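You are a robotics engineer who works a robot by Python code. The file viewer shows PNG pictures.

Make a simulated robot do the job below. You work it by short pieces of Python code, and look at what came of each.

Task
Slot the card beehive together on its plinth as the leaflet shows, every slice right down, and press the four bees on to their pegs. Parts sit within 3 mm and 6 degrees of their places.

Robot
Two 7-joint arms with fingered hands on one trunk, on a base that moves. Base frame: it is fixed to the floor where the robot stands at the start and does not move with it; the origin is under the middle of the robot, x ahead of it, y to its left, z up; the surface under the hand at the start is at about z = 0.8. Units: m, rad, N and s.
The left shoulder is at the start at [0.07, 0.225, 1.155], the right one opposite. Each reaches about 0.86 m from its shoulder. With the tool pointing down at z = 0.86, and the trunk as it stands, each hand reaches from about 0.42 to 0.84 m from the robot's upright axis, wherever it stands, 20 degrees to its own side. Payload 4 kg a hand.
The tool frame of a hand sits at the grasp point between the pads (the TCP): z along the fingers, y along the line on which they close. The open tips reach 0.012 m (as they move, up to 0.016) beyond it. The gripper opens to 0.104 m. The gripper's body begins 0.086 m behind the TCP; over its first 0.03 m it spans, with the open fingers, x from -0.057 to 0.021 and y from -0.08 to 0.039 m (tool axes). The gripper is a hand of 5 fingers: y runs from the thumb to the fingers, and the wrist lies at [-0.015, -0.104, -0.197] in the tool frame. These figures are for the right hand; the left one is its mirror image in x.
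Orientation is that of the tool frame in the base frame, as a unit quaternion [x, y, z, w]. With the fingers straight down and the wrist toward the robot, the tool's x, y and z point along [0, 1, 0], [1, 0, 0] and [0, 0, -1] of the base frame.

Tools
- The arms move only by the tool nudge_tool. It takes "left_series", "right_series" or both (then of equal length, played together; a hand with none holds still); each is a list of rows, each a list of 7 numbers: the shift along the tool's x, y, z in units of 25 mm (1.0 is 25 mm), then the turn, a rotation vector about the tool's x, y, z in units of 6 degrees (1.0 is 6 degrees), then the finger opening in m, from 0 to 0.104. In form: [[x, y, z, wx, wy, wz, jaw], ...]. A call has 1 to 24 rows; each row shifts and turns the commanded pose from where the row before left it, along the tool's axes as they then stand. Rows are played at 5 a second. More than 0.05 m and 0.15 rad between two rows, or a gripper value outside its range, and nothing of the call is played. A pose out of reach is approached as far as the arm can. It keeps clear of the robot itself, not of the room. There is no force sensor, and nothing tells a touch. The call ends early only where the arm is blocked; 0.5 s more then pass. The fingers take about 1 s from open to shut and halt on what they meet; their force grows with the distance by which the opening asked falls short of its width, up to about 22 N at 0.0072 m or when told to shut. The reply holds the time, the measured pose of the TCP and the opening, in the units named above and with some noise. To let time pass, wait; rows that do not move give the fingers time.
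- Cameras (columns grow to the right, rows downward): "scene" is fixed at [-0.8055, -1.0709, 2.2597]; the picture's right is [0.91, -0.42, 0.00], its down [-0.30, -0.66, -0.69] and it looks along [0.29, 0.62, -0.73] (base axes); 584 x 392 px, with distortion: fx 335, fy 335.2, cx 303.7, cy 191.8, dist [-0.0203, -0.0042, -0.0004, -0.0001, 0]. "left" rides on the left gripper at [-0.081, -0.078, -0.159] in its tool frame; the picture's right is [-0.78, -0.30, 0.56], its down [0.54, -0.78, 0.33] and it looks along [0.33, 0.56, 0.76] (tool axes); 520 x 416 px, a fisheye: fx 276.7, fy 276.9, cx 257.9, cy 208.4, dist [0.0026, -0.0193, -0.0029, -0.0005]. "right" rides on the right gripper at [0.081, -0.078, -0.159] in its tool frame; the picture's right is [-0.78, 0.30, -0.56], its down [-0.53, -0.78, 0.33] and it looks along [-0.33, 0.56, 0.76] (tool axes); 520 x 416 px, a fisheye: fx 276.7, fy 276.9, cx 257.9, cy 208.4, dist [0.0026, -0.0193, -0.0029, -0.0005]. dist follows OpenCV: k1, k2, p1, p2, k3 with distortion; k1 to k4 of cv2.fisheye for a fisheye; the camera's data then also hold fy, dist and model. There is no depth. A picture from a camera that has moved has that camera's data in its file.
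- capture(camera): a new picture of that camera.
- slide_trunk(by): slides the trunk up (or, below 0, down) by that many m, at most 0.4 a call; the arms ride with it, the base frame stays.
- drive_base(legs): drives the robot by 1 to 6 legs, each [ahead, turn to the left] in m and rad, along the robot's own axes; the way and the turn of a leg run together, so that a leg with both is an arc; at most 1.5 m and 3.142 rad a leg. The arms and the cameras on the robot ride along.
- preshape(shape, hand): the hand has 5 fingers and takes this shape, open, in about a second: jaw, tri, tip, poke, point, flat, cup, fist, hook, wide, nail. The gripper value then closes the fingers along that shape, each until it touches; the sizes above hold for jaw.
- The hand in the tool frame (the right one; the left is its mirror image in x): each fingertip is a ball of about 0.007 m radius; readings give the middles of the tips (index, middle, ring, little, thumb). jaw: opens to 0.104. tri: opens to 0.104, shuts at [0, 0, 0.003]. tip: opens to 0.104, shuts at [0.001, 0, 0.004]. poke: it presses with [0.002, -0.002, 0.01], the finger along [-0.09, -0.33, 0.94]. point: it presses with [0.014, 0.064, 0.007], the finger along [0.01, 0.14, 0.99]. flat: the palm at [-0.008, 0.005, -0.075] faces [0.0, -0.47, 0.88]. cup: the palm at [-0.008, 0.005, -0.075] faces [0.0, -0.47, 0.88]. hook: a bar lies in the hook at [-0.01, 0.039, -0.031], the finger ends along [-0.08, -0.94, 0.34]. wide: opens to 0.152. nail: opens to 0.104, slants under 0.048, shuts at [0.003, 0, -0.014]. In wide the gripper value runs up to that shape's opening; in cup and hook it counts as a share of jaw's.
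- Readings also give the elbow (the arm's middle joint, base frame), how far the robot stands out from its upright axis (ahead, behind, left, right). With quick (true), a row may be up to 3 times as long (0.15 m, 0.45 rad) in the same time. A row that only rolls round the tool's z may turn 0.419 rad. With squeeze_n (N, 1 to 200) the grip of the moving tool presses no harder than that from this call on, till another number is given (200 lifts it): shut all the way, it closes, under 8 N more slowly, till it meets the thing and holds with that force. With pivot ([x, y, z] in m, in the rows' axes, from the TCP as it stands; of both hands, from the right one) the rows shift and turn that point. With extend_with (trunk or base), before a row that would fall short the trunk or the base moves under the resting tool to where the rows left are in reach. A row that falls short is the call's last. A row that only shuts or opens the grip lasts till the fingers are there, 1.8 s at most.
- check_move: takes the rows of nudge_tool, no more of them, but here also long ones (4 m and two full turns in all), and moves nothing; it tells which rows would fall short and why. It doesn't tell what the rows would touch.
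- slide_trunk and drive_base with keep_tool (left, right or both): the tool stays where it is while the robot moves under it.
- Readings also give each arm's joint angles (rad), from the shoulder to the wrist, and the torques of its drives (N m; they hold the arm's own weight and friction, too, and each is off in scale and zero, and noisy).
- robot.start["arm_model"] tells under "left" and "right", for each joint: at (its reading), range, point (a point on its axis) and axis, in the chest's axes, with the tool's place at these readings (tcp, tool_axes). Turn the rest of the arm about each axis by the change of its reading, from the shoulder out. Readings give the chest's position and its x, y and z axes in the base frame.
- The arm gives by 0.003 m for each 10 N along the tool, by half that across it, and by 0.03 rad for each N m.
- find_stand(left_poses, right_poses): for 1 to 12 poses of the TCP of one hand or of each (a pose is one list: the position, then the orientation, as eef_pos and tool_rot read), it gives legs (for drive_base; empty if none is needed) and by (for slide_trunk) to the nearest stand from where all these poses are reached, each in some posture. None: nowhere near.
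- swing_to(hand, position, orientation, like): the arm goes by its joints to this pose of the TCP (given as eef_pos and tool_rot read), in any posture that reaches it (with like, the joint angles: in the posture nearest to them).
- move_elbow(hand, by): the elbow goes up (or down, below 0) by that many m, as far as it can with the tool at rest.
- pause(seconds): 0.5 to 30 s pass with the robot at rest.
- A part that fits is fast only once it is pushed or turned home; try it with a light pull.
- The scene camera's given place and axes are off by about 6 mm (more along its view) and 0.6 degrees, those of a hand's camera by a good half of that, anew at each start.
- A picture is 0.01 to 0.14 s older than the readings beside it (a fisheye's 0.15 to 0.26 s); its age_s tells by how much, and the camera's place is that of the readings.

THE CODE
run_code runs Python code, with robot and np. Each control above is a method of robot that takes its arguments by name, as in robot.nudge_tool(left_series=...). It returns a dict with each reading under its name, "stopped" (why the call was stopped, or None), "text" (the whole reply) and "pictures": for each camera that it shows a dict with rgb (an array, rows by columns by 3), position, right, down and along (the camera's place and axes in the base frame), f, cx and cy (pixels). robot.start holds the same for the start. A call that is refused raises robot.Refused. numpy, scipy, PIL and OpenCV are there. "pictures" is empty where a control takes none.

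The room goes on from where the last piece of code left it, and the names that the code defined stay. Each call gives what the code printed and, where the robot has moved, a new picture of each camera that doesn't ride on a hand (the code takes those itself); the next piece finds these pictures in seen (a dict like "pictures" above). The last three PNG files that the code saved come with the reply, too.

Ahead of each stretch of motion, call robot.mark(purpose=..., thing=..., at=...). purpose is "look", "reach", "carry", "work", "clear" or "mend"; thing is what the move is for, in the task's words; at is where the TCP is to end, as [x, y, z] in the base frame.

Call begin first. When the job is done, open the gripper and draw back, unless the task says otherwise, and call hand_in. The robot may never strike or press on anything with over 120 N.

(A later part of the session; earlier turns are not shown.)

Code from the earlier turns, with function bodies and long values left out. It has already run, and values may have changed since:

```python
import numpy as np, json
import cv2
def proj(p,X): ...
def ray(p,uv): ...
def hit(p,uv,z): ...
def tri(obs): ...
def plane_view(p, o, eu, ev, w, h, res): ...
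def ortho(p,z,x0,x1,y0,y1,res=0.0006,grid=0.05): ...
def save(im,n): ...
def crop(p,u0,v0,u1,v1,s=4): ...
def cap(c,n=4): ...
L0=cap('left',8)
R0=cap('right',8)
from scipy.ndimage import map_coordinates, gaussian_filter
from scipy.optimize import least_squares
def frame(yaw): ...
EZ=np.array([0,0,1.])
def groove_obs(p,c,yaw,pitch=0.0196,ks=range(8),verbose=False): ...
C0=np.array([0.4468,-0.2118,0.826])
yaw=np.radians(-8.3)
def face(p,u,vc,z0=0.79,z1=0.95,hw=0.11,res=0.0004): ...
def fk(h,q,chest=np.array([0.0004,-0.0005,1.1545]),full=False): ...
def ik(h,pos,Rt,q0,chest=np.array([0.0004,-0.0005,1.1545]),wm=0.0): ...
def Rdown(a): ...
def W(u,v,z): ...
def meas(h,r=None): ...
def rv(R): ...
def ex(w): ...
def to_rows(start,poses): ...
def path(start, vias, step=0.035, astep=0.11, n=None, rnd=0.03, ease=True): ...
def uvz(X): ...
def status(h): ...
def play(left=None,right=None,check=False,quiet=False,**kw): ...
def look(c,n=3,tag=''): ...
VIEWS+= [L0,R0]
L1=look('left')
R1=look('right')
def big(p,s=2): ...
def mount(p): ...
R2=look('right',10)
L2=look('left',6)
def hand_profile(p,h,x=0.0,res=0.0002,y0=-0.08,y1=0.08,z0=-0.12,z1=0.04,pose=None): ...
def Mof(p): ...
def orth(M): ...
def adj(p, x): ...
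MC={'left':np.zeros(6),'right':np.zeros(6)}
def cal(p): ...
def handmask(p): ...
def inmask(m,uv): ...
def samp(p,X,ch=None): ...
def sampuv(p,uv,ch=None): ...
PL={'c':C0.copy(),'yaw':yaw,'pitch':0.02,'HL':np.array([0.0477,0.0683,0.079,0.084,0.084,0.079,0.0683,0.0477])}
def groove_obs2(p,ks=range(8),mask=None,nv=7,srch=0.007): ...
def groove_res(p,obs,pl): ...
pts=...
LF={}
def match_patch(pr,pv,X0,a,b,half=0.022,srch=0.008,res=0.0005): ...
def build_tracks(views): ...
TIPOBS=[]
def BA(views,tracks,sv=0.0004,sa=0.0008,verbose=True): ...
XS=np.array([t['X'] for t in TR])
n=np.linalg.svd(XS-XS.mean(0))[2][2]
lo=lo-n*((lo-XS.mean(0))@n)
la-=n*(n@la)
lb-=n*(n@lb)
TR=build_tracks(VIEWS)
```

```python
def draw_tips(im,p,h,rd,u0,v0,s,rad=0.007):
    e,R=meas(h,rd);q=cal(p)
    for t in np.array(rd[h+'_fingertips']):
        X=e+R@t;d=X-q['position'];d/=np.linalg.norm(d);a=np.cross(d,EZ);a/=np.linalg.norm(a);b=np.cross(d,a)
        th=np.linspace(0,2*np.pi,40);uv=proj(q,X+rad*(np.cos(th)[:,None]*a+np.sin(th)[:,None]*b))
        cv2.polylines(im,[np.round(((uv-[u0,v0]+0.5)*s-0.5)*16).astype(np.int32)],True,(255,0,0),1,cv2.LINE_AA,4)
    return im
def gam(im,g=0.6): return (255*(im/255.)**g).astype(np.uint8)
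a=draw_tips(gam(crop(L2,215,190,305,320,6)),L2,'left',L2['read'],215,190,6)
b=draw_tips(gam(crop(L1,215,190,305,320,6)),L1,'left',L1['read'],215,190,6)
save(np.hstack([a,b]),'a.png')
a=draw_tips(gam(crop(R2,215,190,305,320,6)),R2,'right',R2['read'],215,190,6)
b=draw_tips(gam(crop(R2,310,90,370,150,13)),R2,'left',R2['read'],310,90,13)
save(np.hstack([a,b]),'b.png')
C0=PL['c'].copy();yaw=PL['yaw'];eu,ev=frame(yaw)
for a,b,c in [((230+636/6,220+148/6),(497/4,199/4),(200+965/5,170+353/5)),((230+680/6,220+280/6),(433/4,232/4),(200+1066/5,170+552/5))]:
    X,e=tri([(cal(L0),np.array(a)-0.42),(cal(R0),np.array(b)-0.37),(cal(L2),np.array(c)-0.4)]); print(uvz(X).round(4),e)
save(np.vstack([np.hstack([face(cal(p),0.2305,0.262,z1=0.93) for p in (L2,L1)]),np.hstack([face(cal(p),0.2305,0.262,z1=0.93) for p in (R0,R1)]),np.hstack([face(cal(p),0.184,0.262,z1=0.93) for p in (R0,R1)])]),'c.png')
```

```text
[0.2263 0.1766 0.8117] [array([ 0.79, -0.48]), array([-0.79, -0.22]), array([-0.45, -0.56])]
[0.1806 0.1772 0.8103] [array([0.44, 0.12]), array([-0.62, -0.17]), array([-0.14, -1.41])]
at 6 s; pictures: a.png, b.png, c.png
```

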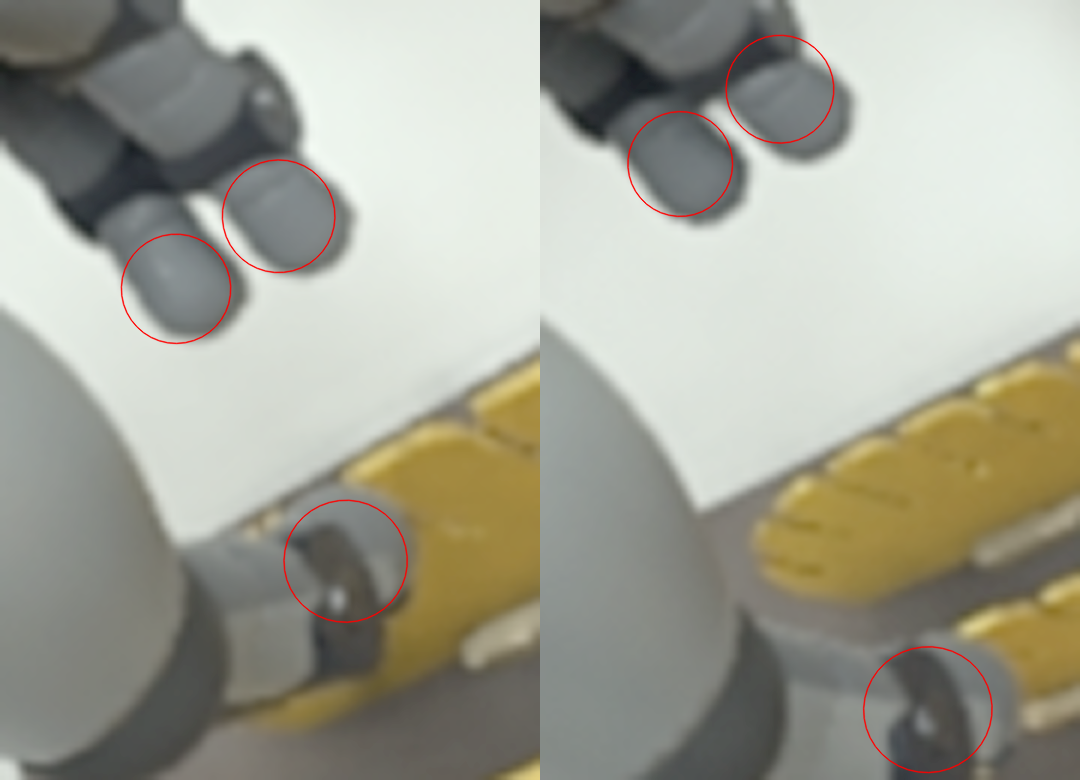

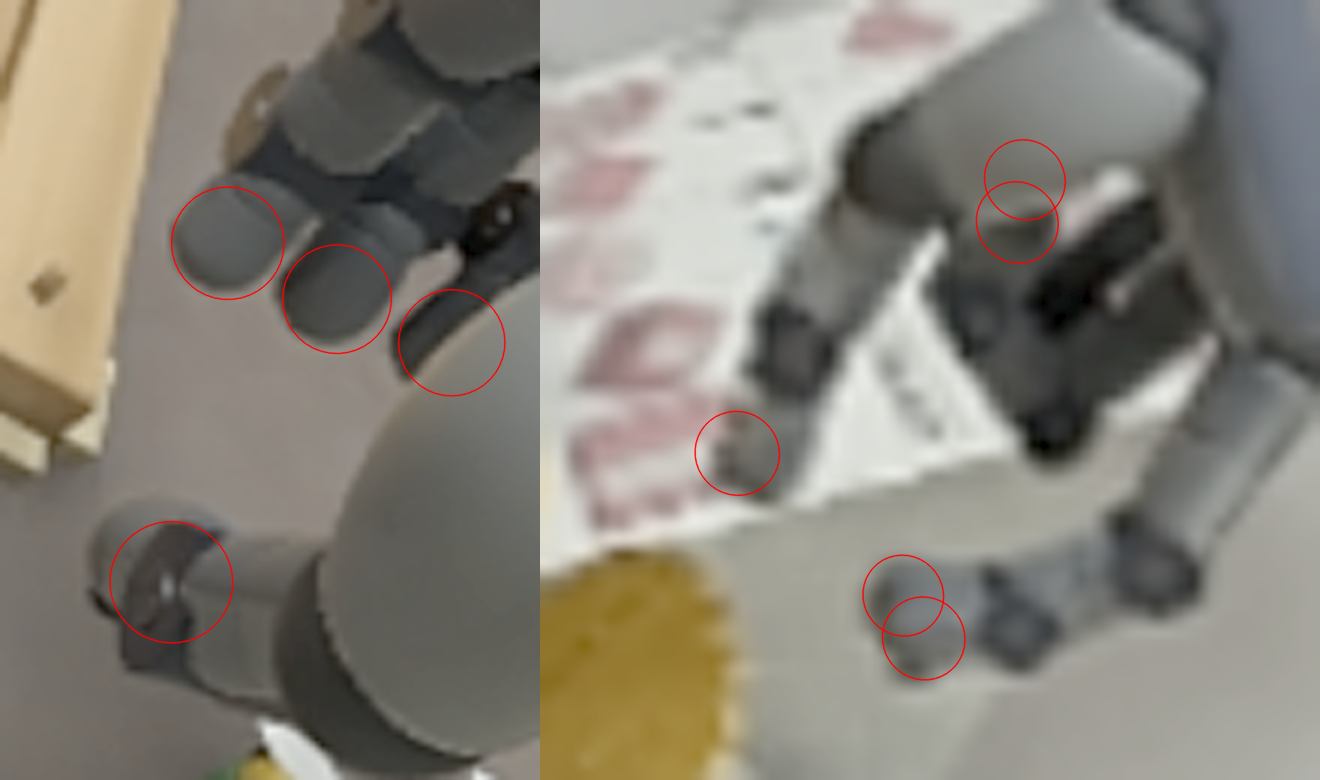

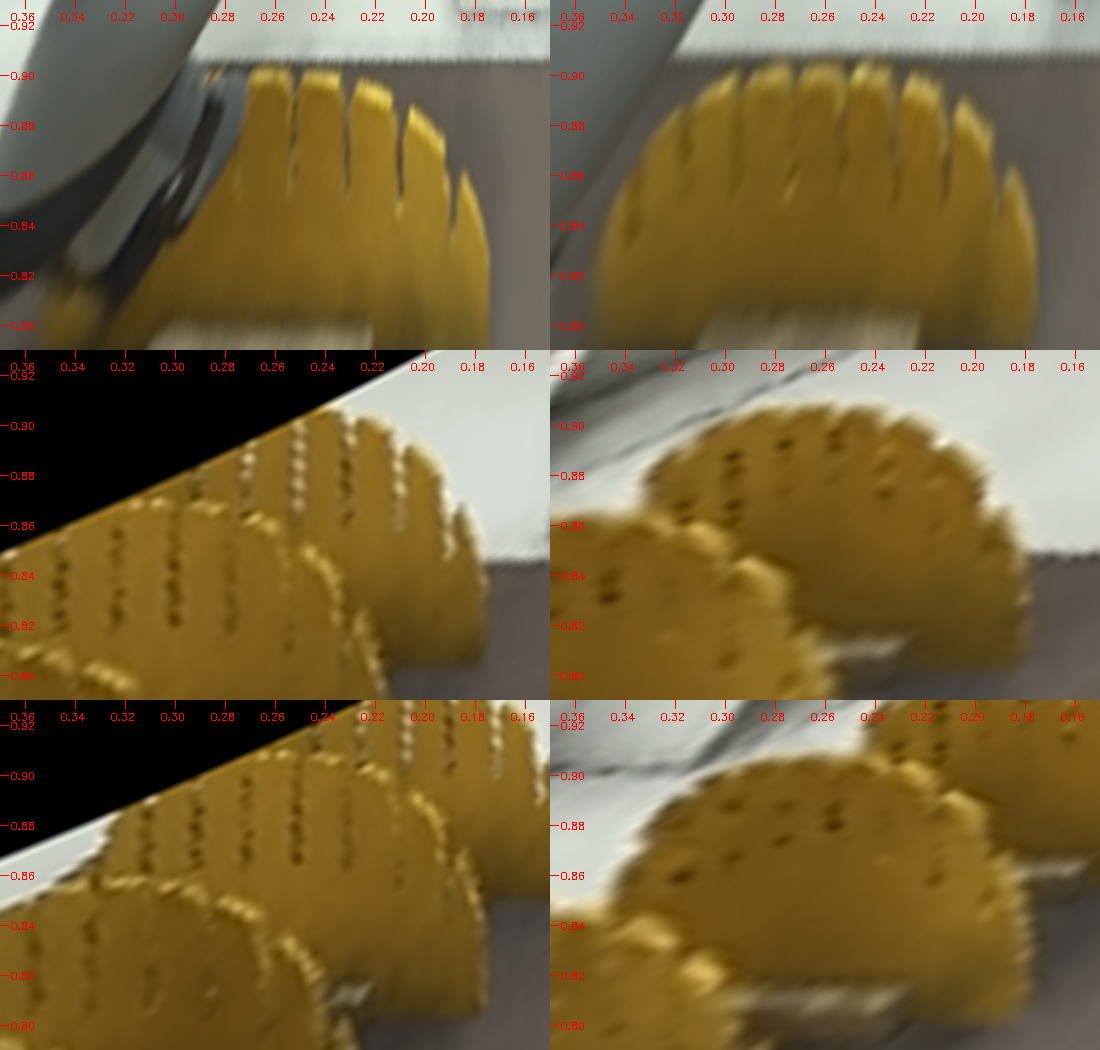

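```python
def outline(sh,ds=0.003):
    w,T,k=sh['w'],sh['T'],sh['k'];pts=[]
    n=sh.get('n') or int(np.pi*w/ds)
    for a in np.linspace(0.03,np.pi-0.03,n):
        m=np.array([np.cos(a),np.sin(a)/k]);m/=np.linalg.norm(m)
        pts.append((w*np.cos(a),T+k*w*np.sin(a),m[0],m[1],0))
    for f in np.linspace(-0.93,0.93,int(n*0.6)): pts.append((f*w,0,0,-1,1))
    if sh['kind']=='Y':
        for sg in(-1,1):
            for f in np.linspace(0.3,0.95,5): pts.append((sg*w,f*T,sg,0,2))
    return np.array(pts)
def keepmask(sh,O):
    near=np.abs((np.abs(O[:,0])%0.02)-0.01)
    if sh['kind']=='Y': return ~((O[:,4]==0)&(near<0.0042)&(np.abs(O[:,0])<sh['w']-0.008))
    return ~((O[:,4]==1)&(near<0.0045))
def sil(q,pose,sh,O=None):
    o,R=pose # R columns: n, s, h
    O=outline(sh) if O is None else O
    X=o+O[:,0:1]*R[:,1]+O[:,1:2]*R[:,2];m=O[:,2:3]*R[:,1]+O[:,3:4]*R[:,2]
    d=q['position']-X;sg=np.sign(d@R[:,0]);vis=np.sign((m*d).sum(1))
    X=X-(sg*vis*sh['t']/2)[:,None]*R[:,0]
    uv=proj(q,X);tg=np.cross(m,R[:,0]);t2=proj(q,X+tg*1e-4)-uv;t2/=np.linalg.norm(t2,axis=1,keepdims=True)
    nn=np.stack([t2[:,1],-t2[:,0]],1);m2=proj(q,X+m*1e-4)-uv;nn*=np.sign((nn*m2).sum(1))[:,None]
    return X,uv,nn,vis
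def yel(c): return (c[...,0]-c[...,2])/(c[...,0]+c[...,2]+15)
def find_edges(q,pose,sh,srch=3,mask=None,feat=None,minc=0.15):
    O=outline(sh);X,uv,nn,vis=sil(q,pose,sh,O);feat=feat or yel
    t=np.arange(-srch-3,srch+3.01,0.25);tg=np.stack([-nn[:,1],nn[:,0]],1)
    Pp=uv[:,None,:]+t[None,:,None]*nn[:,None,:]
    C=(sampuv(q,Pp)*2+sampuv(q,Pp+0.7*tg[:,None])+sampuv(q,Pp-0.7*tg[:,None]))/4
    F=feat(C);ok=keepmask(sh,O)&inmask(np.ones((416,520)) if mask is None else mask,Pp).all(1)
    out=[]
    for i in np.where(ok)[0]:
        g=F[i,:-8]-F[i,8:];g=g[8:-8];j=g.argmax()
        if j==0 or j==len(g)-1: continue
        jc=j+12;ci=C[i,jc-8:jc-5].mean(0);co=C[i,jc+6:jc+9].mean(0)
        if feat(ci)-feat(co)<minc: continue
        if feat is yel and feat(ci)<0.42: continue
        # level crossing on a linear colour feature
        lin=(C[i,:,0]-C[i,:,2])-feat(co)*(C[i,:,0]+C[i,:,2]+15) if feat is yel else F[i]-feat(co)
        lev=0.5*lin[jc-6:jc-2].max()
        kk=[k for k in range(jc-6,jc+6) if lin[k]>=lev>lin[k+1]]
        if not kk: continue
        k=kk[-1];te=t[k]+0.25*(lin[k]-lev)/(lin[k]-lin[k+1])
        out.append((i,*(uv[i]+te*nn[i])))
    return np.array(out).reshape(-1,3)
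def papply(pose,x): return (pose[0]+pose[1]@x[:3],pose[1]@ex(x[3:6]))
def fit_slice(views,pose,sh,free=(),prior=(0.01,0.01,0.01,0.1,0.1,0.1),srchs=(4,2.5,1.5),masks=None,verbose=True,feat=None,sig=0.3,minc=0.15,finder=None):
    sh=dict(sh);sh['n']=sh.get('n') or int(np.pi*sh['w']/0.003);x=np.zeros(6+len(free));sh0=dict(sh);ps={'w':0.002,'T':0.004,'k':0.1,'t':0.001}
    def un(x):
        s=dict(sh0)
        for i,k in enumerate(free): s[k]=sh0[k]+x[6+i]
        return papply(pose,x),s
    for sr in srchs:
        po,s=un(x);E=[(finder or find_edges)(q,po,s,sr,None if masks is None else masks[i],feat,minc) for i,q in enumerate(views)]
        def f(x,split=False):
            po,s=un(x);R=[]
            for q,e in zip(views,E):
                _,uv,nn,_=sil(q,po,s);i=e[:,0].astype(int);R.append(((e[:,1:]-uv[i])*nn[i]).sum(1)/sig)
            if split:return R
            return np.concatenate(R+[x[:6]/np.array(prior),[x[6+i]/ps[k] for i,k in enumerate(free)]])
        so=least_squares(f,x,loss='cauchy',f_scale=1.5,x_scale=np.r_[[0.001]*3,[0.01]*3,[0.001]*len(free)]);x=so.x
    po,s=un(x);sd=np.sqrt(np.diag(np.linalg.pinv(so.jac.T@so.jac)))
    if verbose:
        print(' ',pstr(po),{k:round(s[k],4) for k in free},'sd',(sd[:3]*1e3).round(2),np.degrees(sd[3:6]).round(2),[(len(r),round(float(np.median(np.abs(r))*sig),2)) if len(r) else 0 for r in f(x,True)])
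    return po,s,E
def RP(): return np.stack([eu,ev,EZ],1)
def pstr(po,Rref=None):
    Rr=RP()
    if abs(po[1][:,0]@eu)<0.7: Rr=Rr@ex([0,0,np.pi/2*np.sign(po[1][:,0]@ev)])
    return f"uvz {(uvz(po[0])*1e3).round(2)} rot(u,v,z) {np.degrees(RP().T@rv(po[1]@Rr.T)).round(2)}"
def show_fit(q,items,s=4,pad=15,E=None,box=None):
    U=[sil(q,po,sh)[1] for po,sh in items];A=np.vstack(U)
    u0,v0=np.maximum(A.min(0).astype(int)-pad,0);u1,v1=np.minimum(A.max(0).astype(int)+pad,[520,416])
    if box: u0,v0,u1,v1=box
    im=gam(crop(q,u0,v0,u1,v1,s),0.75)
    for uv in U:
        for a in uv: cv2.circle(im,tuple(np.round(((a-[u0,v0]+0.5)*s-0.5)*16).astype(int).tolist()),16,(255,0,0),-1,cv2.LINE_AA,4)
    if E is not None:
        for a in E[:,1:]: cv2.circle(im,tuple(np.round(((a-[u0,v0]+0.5)*s-0.5)*16).astype(int).tolist()),16,(0,0,255),-1,cv2.LINE_AA,4)
    return im
def tile(ims,cols=2):
    rows=[]
    for i in range(0,len(ims),cols):
        r=ims[i:i+cols];h=max(x.shape[0] for x in r);rows.append(np.hstack([np.pad(x,((0,h-x.shape[0]),(0,4),(0,0))) for x in r]))
    w=max(x.shape[1] for x in rows);return np.vstack([np.pad(x,((0,4),(0,w-x.shape[1]),(0,0))) for x in rows])
WY=[0.083,0.083,0.078,0.078,0.0673,0.0673,0.047,0.047]
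YR=[];qs=[cal(p) for p in (L0,L1,L2,R0,R1,R2)];ms=[handmask(p) for p in (L0,L1,L2,R0,R1,R2)]
for i in range(8):
    sh={'kind':'Y','w':WY[i],'T':0.02,'k':1.0,'t':0.0025}
    po,s,E=fit_slice(qs,(W(0.2275-0.0465*i,0.2595,0.805),RP()),sh,free=('w','T','k'),masks=ms,prior=(0.01,0.01,0.002,0.01,0.05,0.02),srchs=(3,2,1.5,1.5))
    print('   top',round(po[0][2]+s['T']+s['k']*s['w'],4))
    YR.append((po,s))
save(show_fit(qs[2],YR[:4]),'a.png');save(tile([show_fit(qs[i],YR,6) for i in (4,5)],1),'b.png');save(show_fit(qs[3],YR,6),'c.png')
```

```text
uvz [229.57 258.92 807.73] rot(u,v,z) [-0.82 -2.11 -2.42] {'w': np.float64(0.0824), 'T': np.float64(0.0366), 'k': np.float64(0.8116)} sd [0.28 0.83 0.87] [0.67 0.18 0.19] [(60, 0.42), (65, 0.28), (51, 0.4), (31, 0.2), (60, 0.28), (33, 0.32)]
   top 0.9112
  uvz [180.02 258.63 819.77] rot(u,v,z) [ 9.63 -1.52  0.25] {'w': np.float64(0.0808), 'T': np.float64(0.0071), 'k': np.float64(1.0669)} sd [0.13 0.34 0.43] [0.45 0.09 0.12] [(54, 0.3), (41, 0.28), (43, 0.28), (28, 0.29), (71, 0.34), (61, 0.3)]
   top 0.913
  uvz [134.44 263.27 819.28] rot(u,v,z) [ 8.15 -1.03 -0.25] {'w': np.float64(0.0787), 'T': np.float64(0.0099), 'k': np.float64(0.9641)} sd [0.05 0.32 0.37] [0.44 0.07 0.06] [(31, 0.34), (25, 0.19), (91, 0.24), (31, 0.39), (79, 0.4), (74, 0.33)]
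   top 0.905
  uvz [ 88.2  259.24 819.56] rot(u,v,z) [ 7.32 -1.98 -0.04] {'w': np.float64(0.0774), 'T': np.float64(0.0022), 'k': np.float64(1.1204)} sd [0.06 0.19 0.32] [0.42 0.13 0.06] [(13, 0.17), (65, 0.48), (47, 0.29), (40, 0.36), (84, 0.37), (81, 0.27)]
   top 0.9084
  uvz [ 42.78 259.44 820.16] rot(u,v,z) [-2.31  0.46  0.25] {'w': np.float64(0.0657), 'T': np.float64(0.003), 'k': np.float64(1.1121)} sd [0.07 0.26 0.26] [0.53 0.12 0.08] [(23, 0.72), (93, 0.21), 0, (39, 0.33), (80, 0.24), (64, 0.19)]
   top 0.8963
  uvz [ -3.19 259.56 819.25] rot(u,v,z) [-4.23  0.7  -0.14] {'w': np.float64(0.0674), 'T': np.float64(-0.002), 'k': np.float64(1.1612)} sd [0.07 0.38 0.35] [0.65 0.16 0.08] [(92, 0.29), (21, 0.2), 0, (30, 0.14), (83, 0.18), 0]
   top 0.8955
  uvz [-49.24 260.15 819.29] rot(u,v,z) [-0.2   1.39  0.33] {'w': np.float64(0.0454), 'T': np.float64(0.0067), 'k': np.float64(1.0785)} sd [0.13 0.57 0.68] [0.59 0.49 0.2 ] [(69, 0.12), 0, 0, 0, (32, 0.18), (45, 0.19)]
   top 0.8749
  uvz [-101.7  300.   805.2] rot(u,v,z) [-0.39  0.29  0.31] {'w': np.float64(0.0455), 'T': np.float64(0.01), 'k': np.float64(1.1173)} sd [0.89 5.56 1.99] [0.69 0.43 0.38] [0, 0, 0, 0, 0, (72, 0.11)]
   top 0.866
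at 6 s; pictures: a.png, b.png, c.png
```

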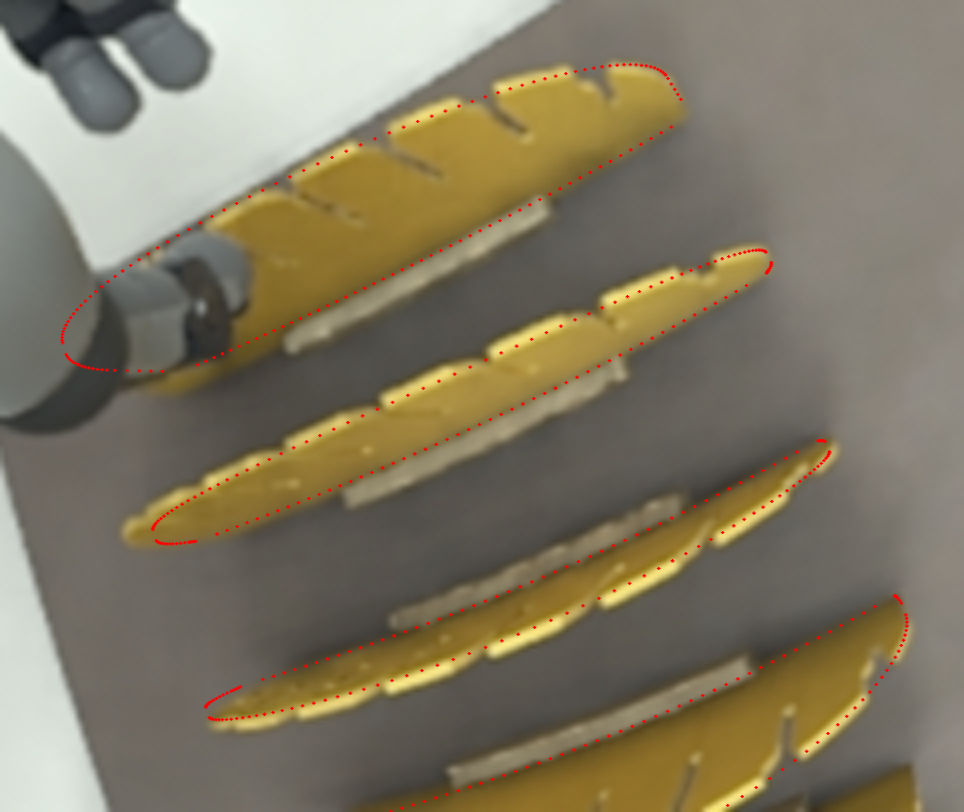

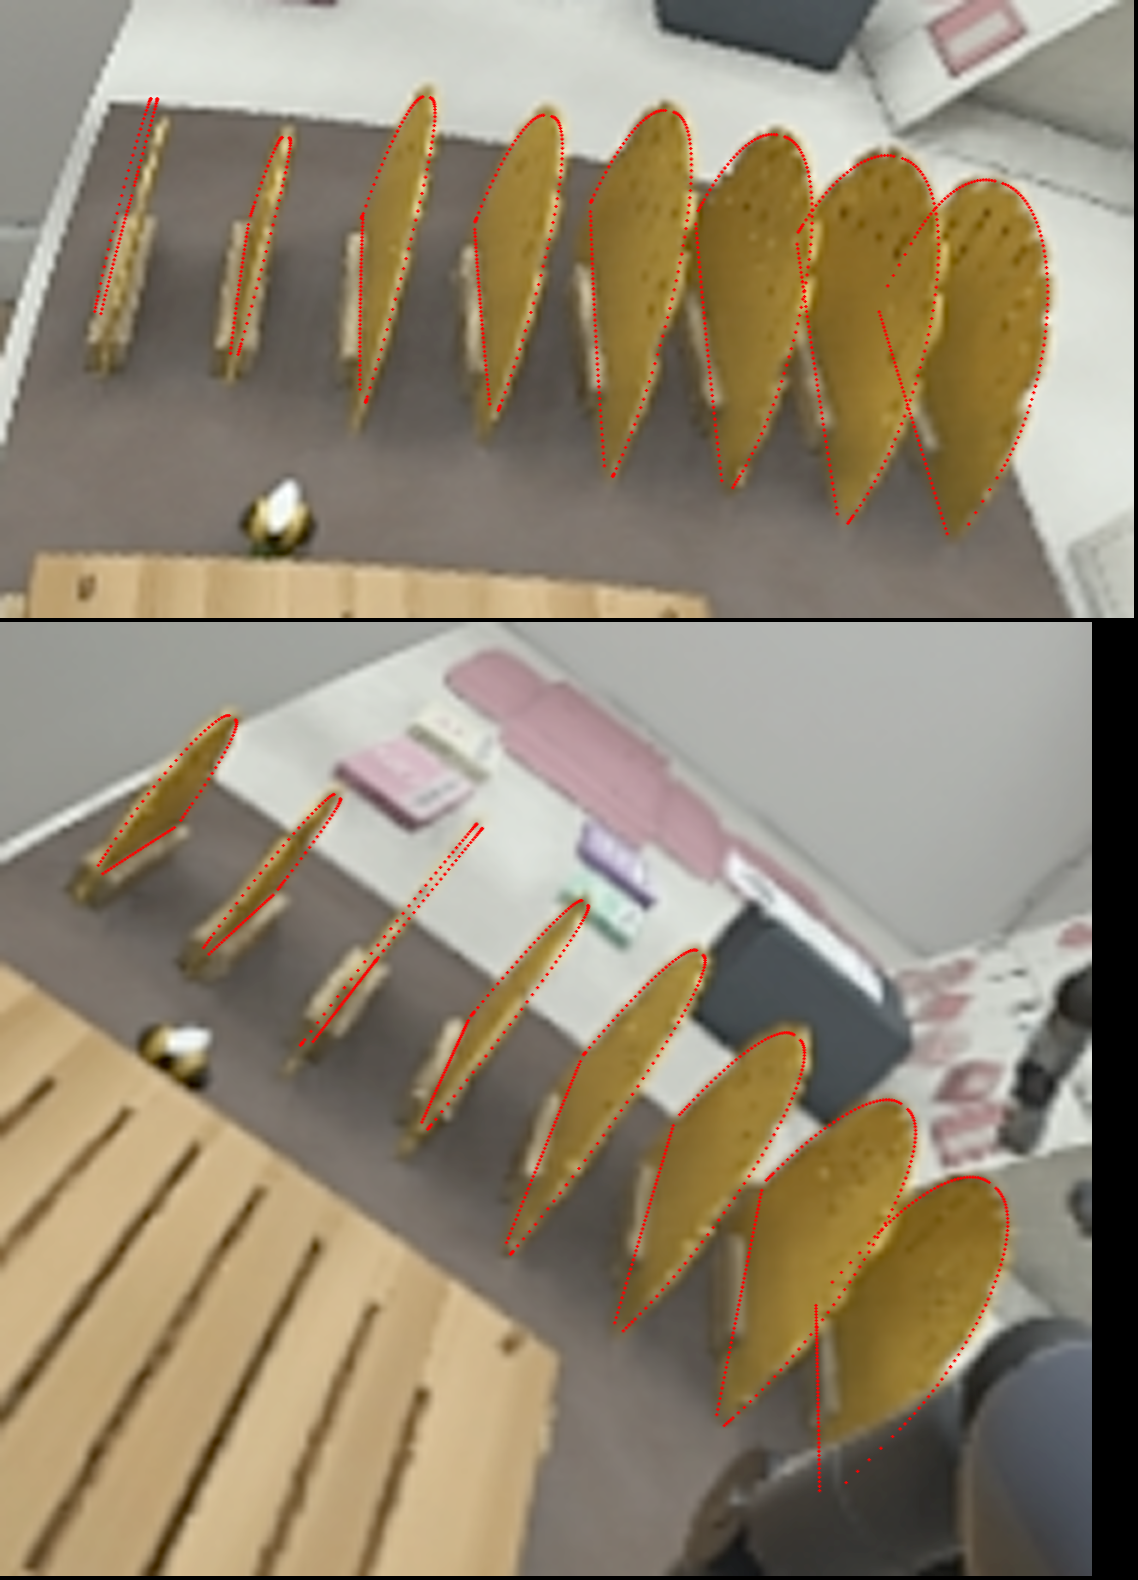

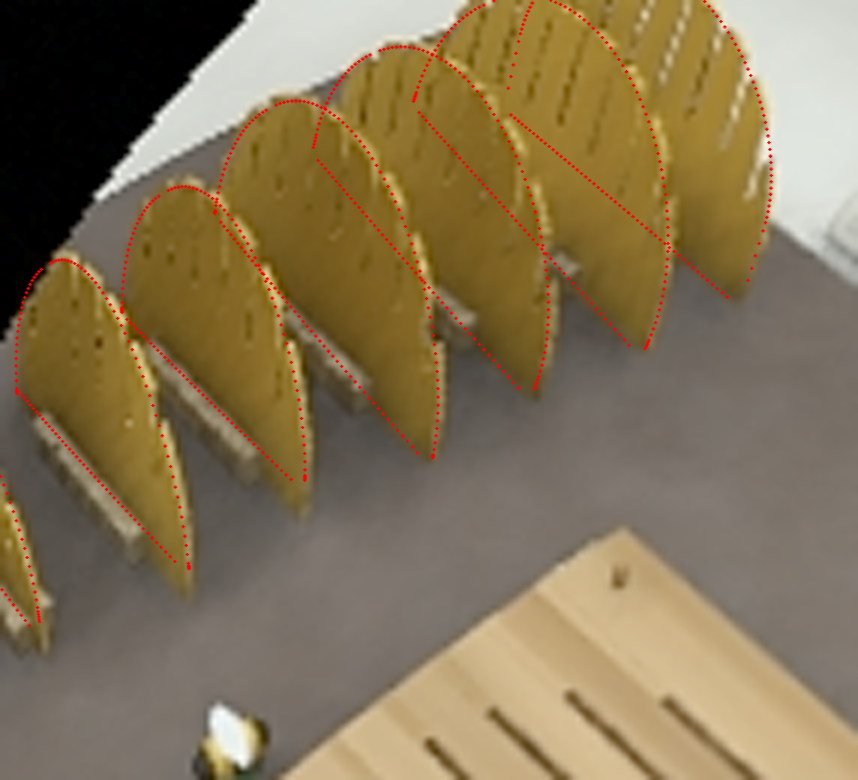

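```python
def outline(sh,ds=0.003):
    w,T,k=sh['w'],sh['T'],sh['k'];e=sh.get('e',2.0)
    n=sh.get('n') or int(np.pi*w/ds)
    a=np.linspace(0.03,np.pi-0.03,n);c=np.cos(a);s=np.sin(a);r=(np.abs(c)**e+s**e)**(-1/e)
    m=np.stack([np.sign(c)*np.abs(c)**(e-1),s**(e-1)/k],1);m/=np.linalg.norm(m,axis=1,keepdims=True)
    A=np.c_[w*r*c,T+k*w*r*s,m,np.zeros(n)]
    f=np.linspace(-0.93,0.93,int(n*0.6));B=np.c_[f*w,0*f,0*f,0*f-1,0*f+1]
    out=[A,B]
    if sh['kind']=='Y':
        f=np.linspace(0.3,0.95,5)
        for sg in(-1,1): out.append(np.c_[0*f+sg*w,f*T,0*f+sg,0*f,0*f+2])
    return np.vstack(out)
def keepmask(sh,O):
    near=np.abs((np.abs(O[:,0])%0.02)-0.01)
    if sh['kind']=='Y': k=~((O[:,4]==0)&(near<0.0042)&(np.abs(O[:,0])<sh['w']-0.008))
    else: k=~((O[:,4]==1)&(near<0.0045))
    if sh.get('rack'): k&=~((O[:,1]<0.016)&(np.abs(O[:,0])<0.058))
    if 'hmin' in sh: k&=O[:,1]>sh['hmin']
    return k
import inspect
def fit_slice(views,pose,sh,free=(),prior=(0.01,0.01,0.01,0.1,0.1,0.1),srchs=(4,2.5,1.5),masks=None,verbose=True,feat=None,sig=0.3,minc=0.15,finder=None,extra=None):
    sh=dict(sh);sh['n']=sh.get('n') or int(np.pi*sh['w']/0.003);sh.setdefault('e',2.0);x=np.zeros(6+len(free));sh0=dict(sh);ps={'w':0.001,'T':0.004,'k':0.1,'t':0.001,'e':0.3}
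    def un(x):
        s=dict(sh0)
        for i,k in enumerate(free): s[k]=sh0[k]+x[6+i]
        return papply(pose,x),s
    for sr in srchs:
        po,s=un(x);E=[(finder or find_edges)(q,po,s,sr,None if masks is None else masks[i],feat,minc) for i,q in enumerate(views)]
        def f(x,split=False):
            po,s=un(x);R=[];O=outline(s)
            for q,e in zip(views,E):
                _,uv,nn,_=sil(q,po,s,O);i=e[:,0].astype(int);R.append(((e[:,1:]-uv[i])*nn[i]).sum(1)/sig)
            if split:return R
            r=np.concatenate(R);r=np.sign(r)*1.5*np.sqrt(np.log1p((r/1.5)**2))
            return np.concatenate([r,x[:6]/np.array(prior),[x[6+i]/ps[k] for i,k in enumerate(free)],extra(po,s) if extra else []])
        so=least_squares(f,x,x_scale=np.r_[[0.001]*3,[0.01]*3,[ps[k] for k in free]]);x=so.x
    po,s=un(x);sd=np.sqrt(np.diag(np.linalg.pinv(so.jac.T@so.jac)))
    if verbose:
        print(' ',pstr(po),{k:round(float(s[k]),4) for k in free},'sd',(sd[:3]*1e3).round(2),np.degrees(sd[3:6]).round(2),[(len(r),round(float(np.median(np.abs(r))*sig),2)) if len(r) else 0 for r in f(x,True)])
    return po,s,E
YR=[]
for i in range(8):
    sh={'kind':'Y','w':WY[i],'T':0.02,'k':[1.02,1.02,1.03,1.03,1.05,1.05,1.1,1.1][i],'t':0.0025,'rack':True}
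    po,s,E=fit_slice(qs,(W(0.2275-0.0463*i,0.2595,0.806),RP()),sh,free=('w','T','k','e'),masks=ms,prior=(0.003,0.003,0.0005,0.001,0.02,0.004),srchs=(2,2,1.5,1.5))
    top=po[0]+po[1][:,2]*(s['T']+s['k']*s['w']);print('   top',(uvz(top)*1e3).round(1))
    YR.append((po,s))
save(show_fit(qs[2],YR[:4]),'a.png');save(tile([show_fit(qs[i],YR,6) for i in (4,5)],1),'b.png');save(show_fit(qs[1],YR[:6],6),'c.png')
```

```text
uvz [227.42 257.1  807.63] rot(u,v,z) [-0.03 -1.81 -0.54] {'w': 0.0804, 'T': 0.0177, 'k': 1.0701, 'e': 2.2779} sd [0.26 0.43 0.35] [0.06 0.14 0.17] [(31, 0.14), (38, 0.13), (26, 0.24), (29, 0.38), (54, 0.14), (29, 0.14)]
   top [224.1 257.2 911.3]
  uvz [181.21 258.01 807.13] rot(u,v,z) [-0.02 -1.83 -0.14] {'w': 0.0812, 'T': 0.0154, 'k': 1.102, 'e': 2.1283} sd [0.22 0.43 0.38] [0.06 0.11 0.11] [(29, 0.12), (20, 0.15), (15, 0.23), (19, 0.23), (42, 0.18), (43, 0.2)]
   top [177.8 258.1 911.9]
  uvz [133.84 259.66 806.77] rot(u,v,z) [-0.03 -0.6   0.2 ] {'w': 0.0777, 'T': 0.0103, 'k': 1.1411, 'e': 2.1358} sd [0.08 0.22 0.47] [0.06 0.06 0.04] [(5, 0.84), 0, (72, 0.16), (19, 0.48), (43, 0.4), (40, 0.32)]
   top [132.8 259.7 905.8]
  uvz [ 88.13 258.15 807.66] rot(u,v,z) [-0.02 -0.31  0.24] {'w': 0.0767, 'T': 0.0135, 'k': 1.0907, 'e': 2.4703} sd [0.11 0.27 0.42] [0.06 0.09 0.06] [0, (48, 0.22), (29, 0.2), (22, 0.63), (52, 0.26), (34, 0.24)]
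   top [ 87.6 258.2 904.7]
  uvz [ 41.61 260.83 806.07] rot(u,v,z) [-0.01  1.35 -0.11] {'w': 0.0659, 'T': 0.0146, 'k': 1.1506, 'e': 2.1078} sd [0.13 0.22 0.48] [0.06 0.11 0.07] [(5, 0.35), (62, 0.25), (1, 0.54), (15, 0.67), (50, 0.3), (33, 0.42)]
   top [ 43.7 260.8 896.4]
  uvz [ -4.01 260.06 806.06] rot(u,v,z) [-0.01  1.27 -0.11] {'w': 0.0673, 'T': 0.0147, 'k': 1.1099, 'e': 2.0461} sd [0.15 0.27 0.48] [0.06 0.15 0.08] [(52, 0.25), (15, 0.08), 0, (15, 0.27), (46, 0.42), 0]
   top [ -2.  260.1 895.5]
  uvz [-49.8  260.11 805.97] rot(u,v,z) [-0.    1.41  0.6 ] {'w': 0.0467, 'T': 0.018, 'k': 1.0758, 'e': 1.9538} sd [0.37 0.49 0.5 ] [0.06 0.5  0.15] [(34, 0.1), 0, 0, 0, (10, 0.24), (20, 0.36)]
   top [-48.1 260.1 874.2]
  uvz [-94.89 260.29 805.96] rot(u,v,z) [0.   0.25 0.37] {'w': 0.0459, 'T': 0.0176, 'k': 1.1808, 'e': 1.6474} sd [0.61 2.93 0.5 ] [0.06 0.47 0.19] [0, 0, 0, 0, 0, (31, 0.12)]
   top [-94.6 260.3 877.8]
at 6 s; pictures: a.png, b.png, c.png
```

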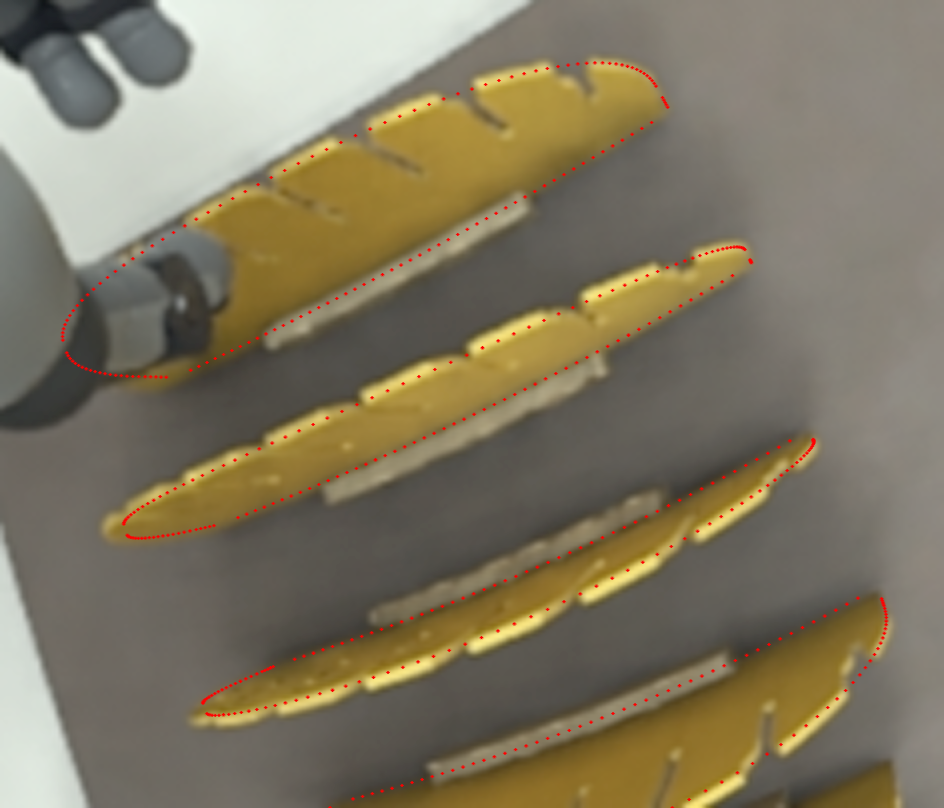

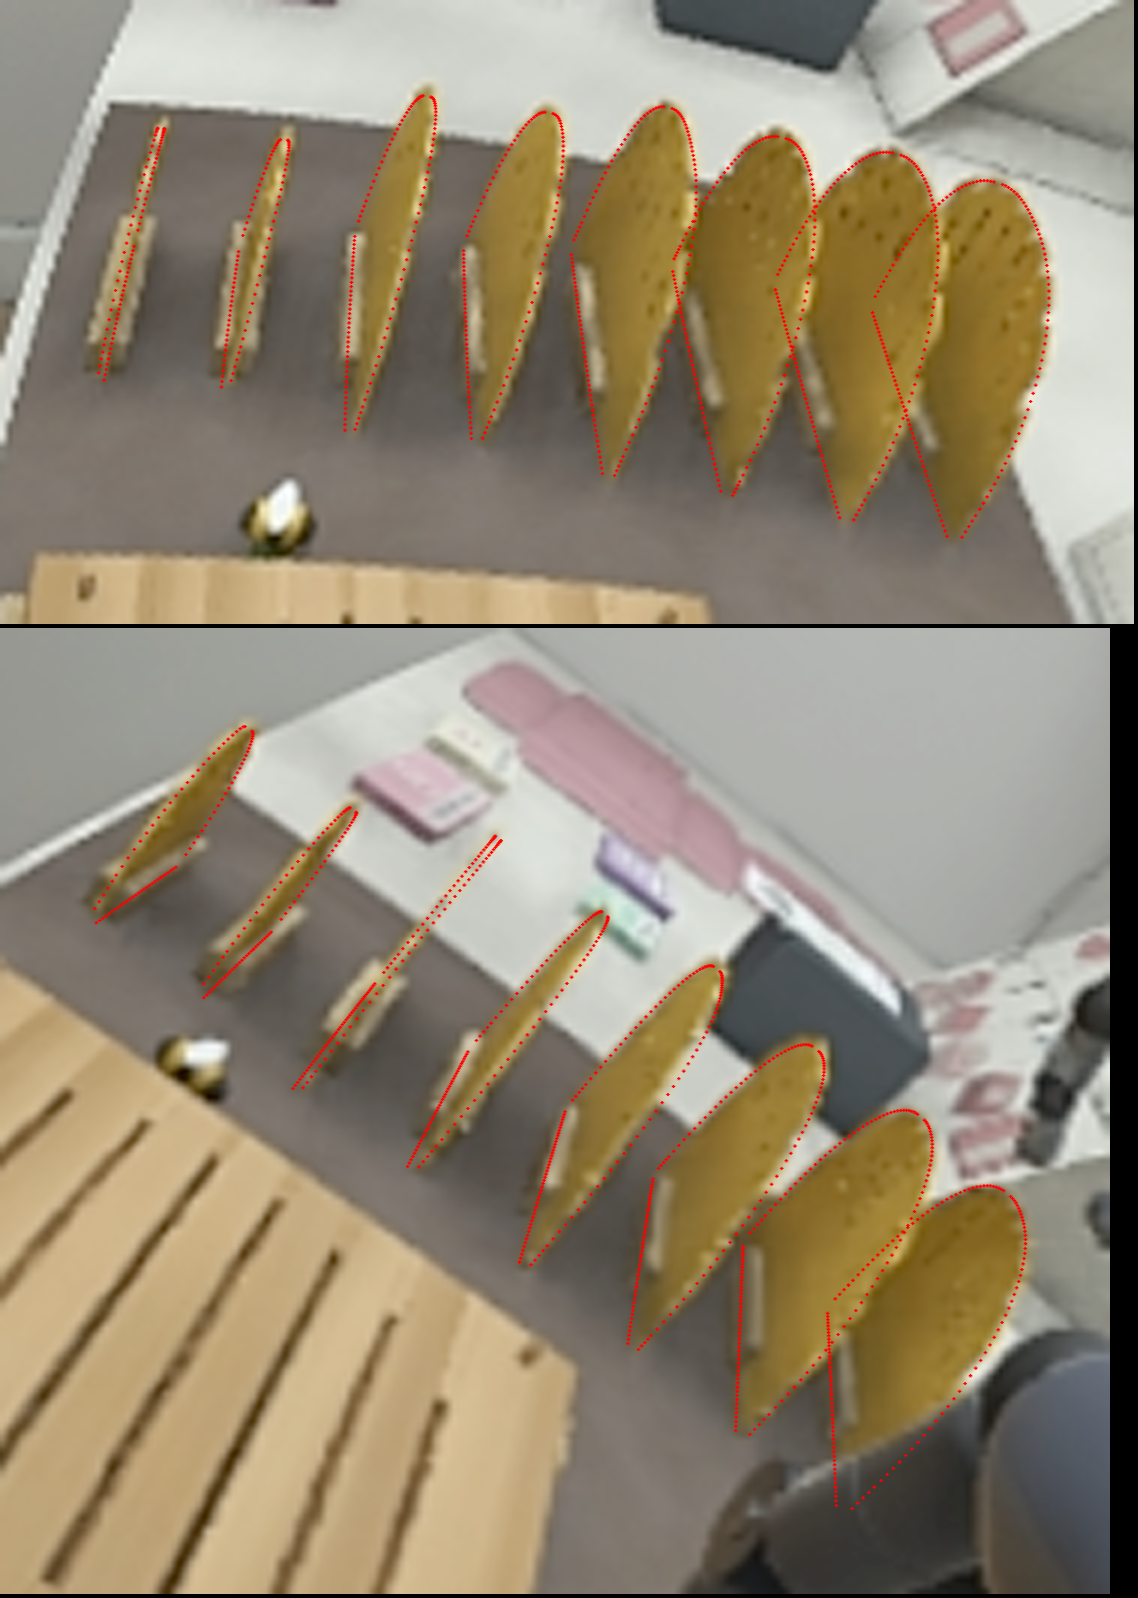

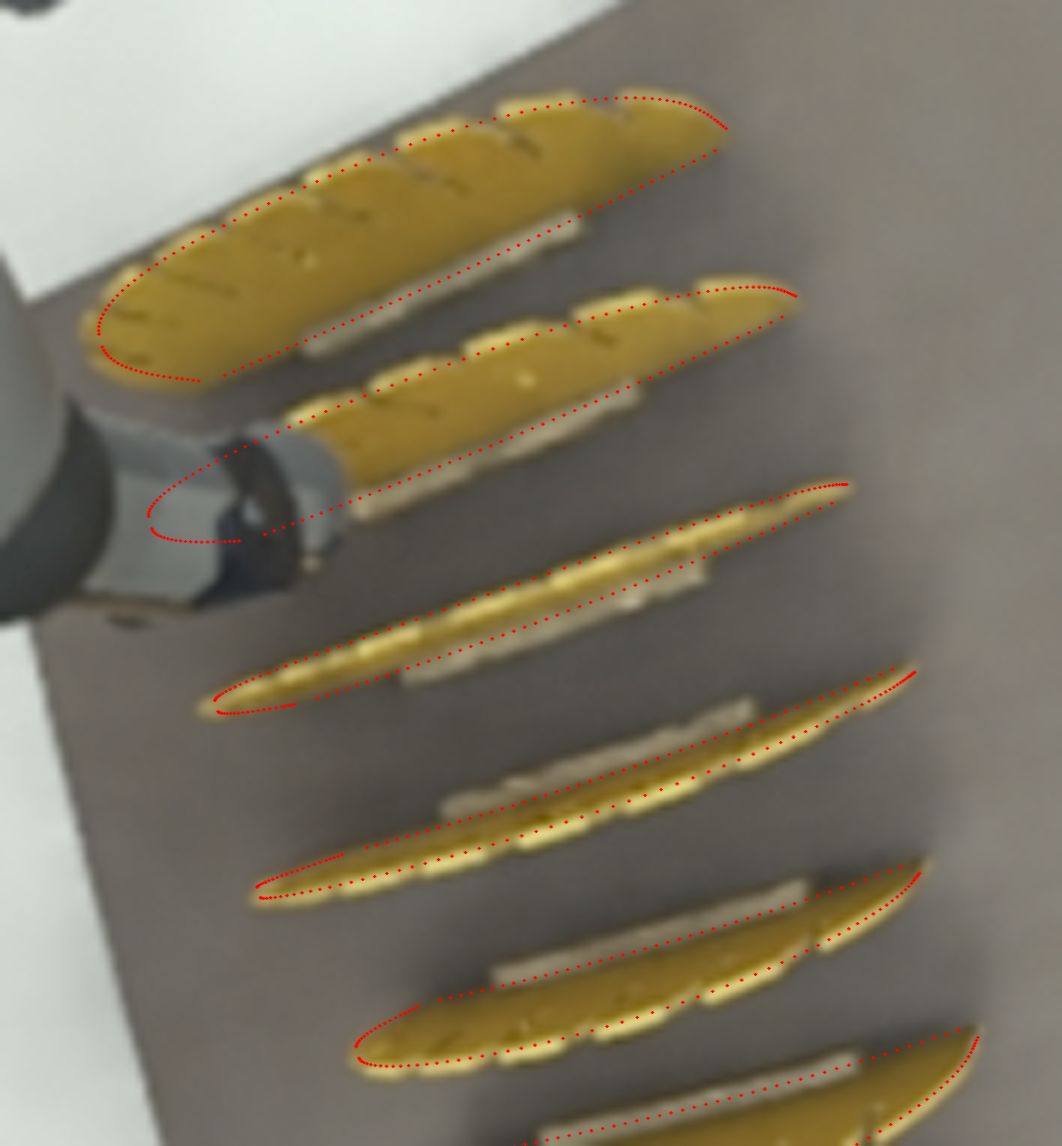

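```python
MT={'left':(np.array([-0.0812,-0.0789,-0.1583]),ex(np.radians([-38.65,-38.43,-143.58]))),'right':(np.array([0.0812,-0.0789,-0.1583]),ex(np.radians([-38.65,38.43,143.58])))}
def tcp_of(p):
    t,M=MT[p['cam']];R=orth(Mof(p))@M.T;return p['position']-R@t,R
for p in VIEWS:
    e,R=tcp_of(p);e2,R2_=meas(p['cam'],p['read']);c=p.get('cmd') or [e2,R2_]
    ef,Rf=fk(p['cam'],p['read'][p['cam']+'_joint angles'],np.array(p['read']['chest position']))
    print(p['cam'],'cam-cmd',((e-c[0])*1e3).round(2),np.degrees(rv(R@c[1].T)).round(2),'cam-read',((e-e2)*1e3).round(2),np.degrees(rv(R@R2_.T)).round(2),'cam-fk',((e-ef)*1e3).round(2),np.degrees(rv(R@Rf.T)).round(2))
def find_edges(q,pose,sh,srch=3,mask=None,feat=None,minc=0.15):
    O=outline(sh);X,uv,nn,vis=sil(q,pose,sh,O)
    t=np.arange(-srch-3,srch+3.01,0.25);tg=np.stack([-nn[:,1],nn[:,0]],1)
    Pp=uv[:,None,:]+t[None,:,None]*nn[:,None,:]
    C=(sampuv(q,Pp)*2+sampuv(q,Pp+0.7*tg[:,None])+sampuv(q,Pp-0.7*tg[:,None]))/4
    F=yel(C);ok=keepmask(sh,O)&inmask(np.ones((416,520)) if mask is None else mask,Pp).all(1)
    out=[]
    for i in np.where(ok)[0]:
        co=C[i,-5:].mean(0);yo=yel(co)
        if yo>0.42: continue
        lin=(C[i,:,0]-C[i,:,2])-yo*(C[i,:,0]+C[i,:,2]+15)
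        g=lin[:-4]-lin[4:];g=g[10:-10];j=g.argmax()
        if j==0 or j==len(g)-1: continue
        jc=j+12
        if F[i,jc-10:jc].max()<max(0.4,yo+minc) or g[j]<8: continue
        if abs(lin[jc+8:jc+12].mean())>0.3*lin[jc-8:jc].max(): continue
        w=np.clip(g-0.5*g[j],0,None);lo_=max(0,j-6);w[:lo_]=0;w[j+7:]=0
        te=(w*t[12:-12]).sum()/w.sum()
        out.append((i,*(uv[i]+te*nn[i])))
    return np.array(out).reshape(-1,3)
YR=[]
for i in range(8):
    sh={'kind':'Y','w':WY[i]-0.0003,'T':0.02,'k':[1.02,1.02,1.03,1.03,1.05,1.05,1.1,1.1][i],'t':0.0027,'rack':True}
    po,s,E=fit_slice(qs,(W(0.2275-0.0463*i,0.2595,0.806),RP()),sh,free=('w','T','k','e','t'),masks=ms,prior=(0.003,0.003,0.0005,0.001,0.02,0.004),srchs=(3,2.5,2,1.5))
    top=po[0]+po[1][:,2]*(s['T']+s['k']*s['w']);print('   top',(uvz(top)*1e3).round(1))
    YR.append((po,s))
save(show_fit(qs[2],YR[:4]),'a.png');save(show_fit(qs[1],YR[:6],6),'c.png')
```

```text
left cam-cmd [-0.29  0.46  0.04] [0.1  0.07 0.09] cam-read [-0.29  0.46  0.04] [0.1  0.07 0.09] cam-fk [ 0.24 -0.34 -0.6 ] [ 0.01 -0.06  0.03]
right cam-cmd [ 0.4  -0.68 -1.47] [ 0.09 -0.05  0.05] cam-read [ 0.4  -0.68 -1.47] [ 0.09 -0.05  0.05] cam-fk [ 0.09 -0.27 -0.45] [ 0.07 -0.08  0.05]
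left cam-cmd [-0.41  1.08  0.5 ] [0.31 0.12 0.42] cam-read [ 0.05 -0.15 -1.07] [ 0.02  0.01 -0.06] cam-fk [ 0.63 -1.09 -0.06] [0.03 0.06 0.01]
right cam-cmd [ 0.05 -0.8  -0.54] [0.13 0.27 0.03] cam-read [-0.84  0.21 -0.05] [ 0.07  0.07 -0.11] cam-fk [ 0.4  -0.4   0.69] [ 0.15  0.17 -0.02]
right cam-cmd [ 0.09  0.48 -0.46] [ 0.13  0.15 -0.07] cam-read [-0.5  -0.03  0.24] [ 0.02 -0.04 -0.02] cam-fk [ 0.46 -0.71  1.59] [0.11 0.02 0.  ]
left cam-cmd [-0.4   1.23  0.85] [-0.05  0.12  0.26] cam-read [ 0.04 -0.38  0.45] [-0.06 -0.04 -0.02] cam-fk [ 0.06 -1.14  1.75] [-0.13 -0.02 -0.02]
  uvz [227.14 259.46 807.27] rot(u,v,z) [-0.02 -0.33  0.02] {'w': 0.0827, 'T': 0.0176, 'k': 1.0344, 'e': 2.2607, 't': 0.0024} sd [0.32 0.41 0.35] [0.06 0.22 0.19] [(36, 0.21), (40, 0.11), (40, 0.31), (33, 0.31), (56, 0.1), (27, 0.05)]
   top [226.5 259.5 910.5]
  uvz [181.09 257.97 807.47] rot(u,v,z) [-0.03 -0.88  0.1 ] {'w': 0.0813, 'T': 0.0163, 'k': 1.0759, 'e': 2.2887, 't': 0.003} sd [0.24 0.4  0.34] [0.06 0.17 0.14] [(35, 0.22), (37, 0.21), (37, 0.35), (18, 0.24), (38, 0.11), (28, 0.09)]
   top [179.5 258.  911.2]
  uvz [134.19 256.84 807.74] rot(u,v,z) [-0.02 -1.52  0.27] {'w': 0.0755, 'T': 0.021, 'k': 1.0643, 'e': 2.252, 't': 0.0033} sd [0.1  0.2  0.42] [0.06 0.08 0.04] [(26, 0.27), (15, 0.18), (69, 0.15), (20, 0.32), (39, 0.23), (57, 0.14)]
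   top [131.5 256.9 909.1]
  uvz [ 88.54 256.72 807.31] rot(u,v,z) [-0.01 -1.7   0.12] {'w': 0.0756, 'T': 0.0223, 'k': 1.0516, 'e': 2.1322, 't': 0.0033} sd [0.11 0.21 0.45] [0.06 0.1  0.04] [(6, 0.54), (65, 0.22), (21, 0.1), (21, 0.47), (50, 0.12), (63, 0.17)]
   top [ 85.5 256.7 909.1]
  uvz [ 43.45 256.83 806.44] rot(u,v,z) [-0.   -0.79  0.05] {'w': 0.0657, 'T': 0.0269, 'k': 1.02, 'e': 2.1568, 't': 0.0029} sd [0.13 0.18 0.48] [0.06 0.12 0.06] [(6, 0.4), (57, 0.14), 0, (14, 0.09), (58, 0.19), (46, 0.19)]
   top [ 42.2 256.8 900.3]
  uvz [ -2.36 256.32 806.24] rot(u,v,z) [ 0.   -0.71  0.04] {'w': 0.0657, 'T': 0.0247, 'k': 1.0786, 'e': 2.241, 't': 0.003} sd [0.15 0.22 0.49] [0.06 0.14 0.07] [(55, 0.12), (12, 0.08), 0, (16, 0.09), (49, 0.18), 0]
   top [ -3.5 256.3 901.8]
  uvz [-48.79 256.25 806.05] rot(u,v,z) [0.   0.14 0.15] {'w': 0.0467, 'T': 0.0231, 'k': 1.1004, 'e': 2.1698, 't': 0.0035} sd [0.28 0.35 0.5 ] [0.06 0.33 0.13] [(31, 0.09), 0, 0, 0, (28, 0.16), (30, 0.36)]
   top [-48.6 256.2 880.5]
  uvz [-96.84 264.21 805.99] rot(u,v,z) [-0.    0.54 -0.04] {'w': 0.0465, 'T': 0.0195, 'k': 1.1109, 'e': 1.929, 't': 0.0029} sd [0.43 1.87 0.5 ] [0.06 0.43 0.22] [0, 0, 0, 0, (5, 0.11), (35, 0.1)]
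   top [-96.2 264.2 877.1]
at 6 s; pictures: a.png, c.png
```

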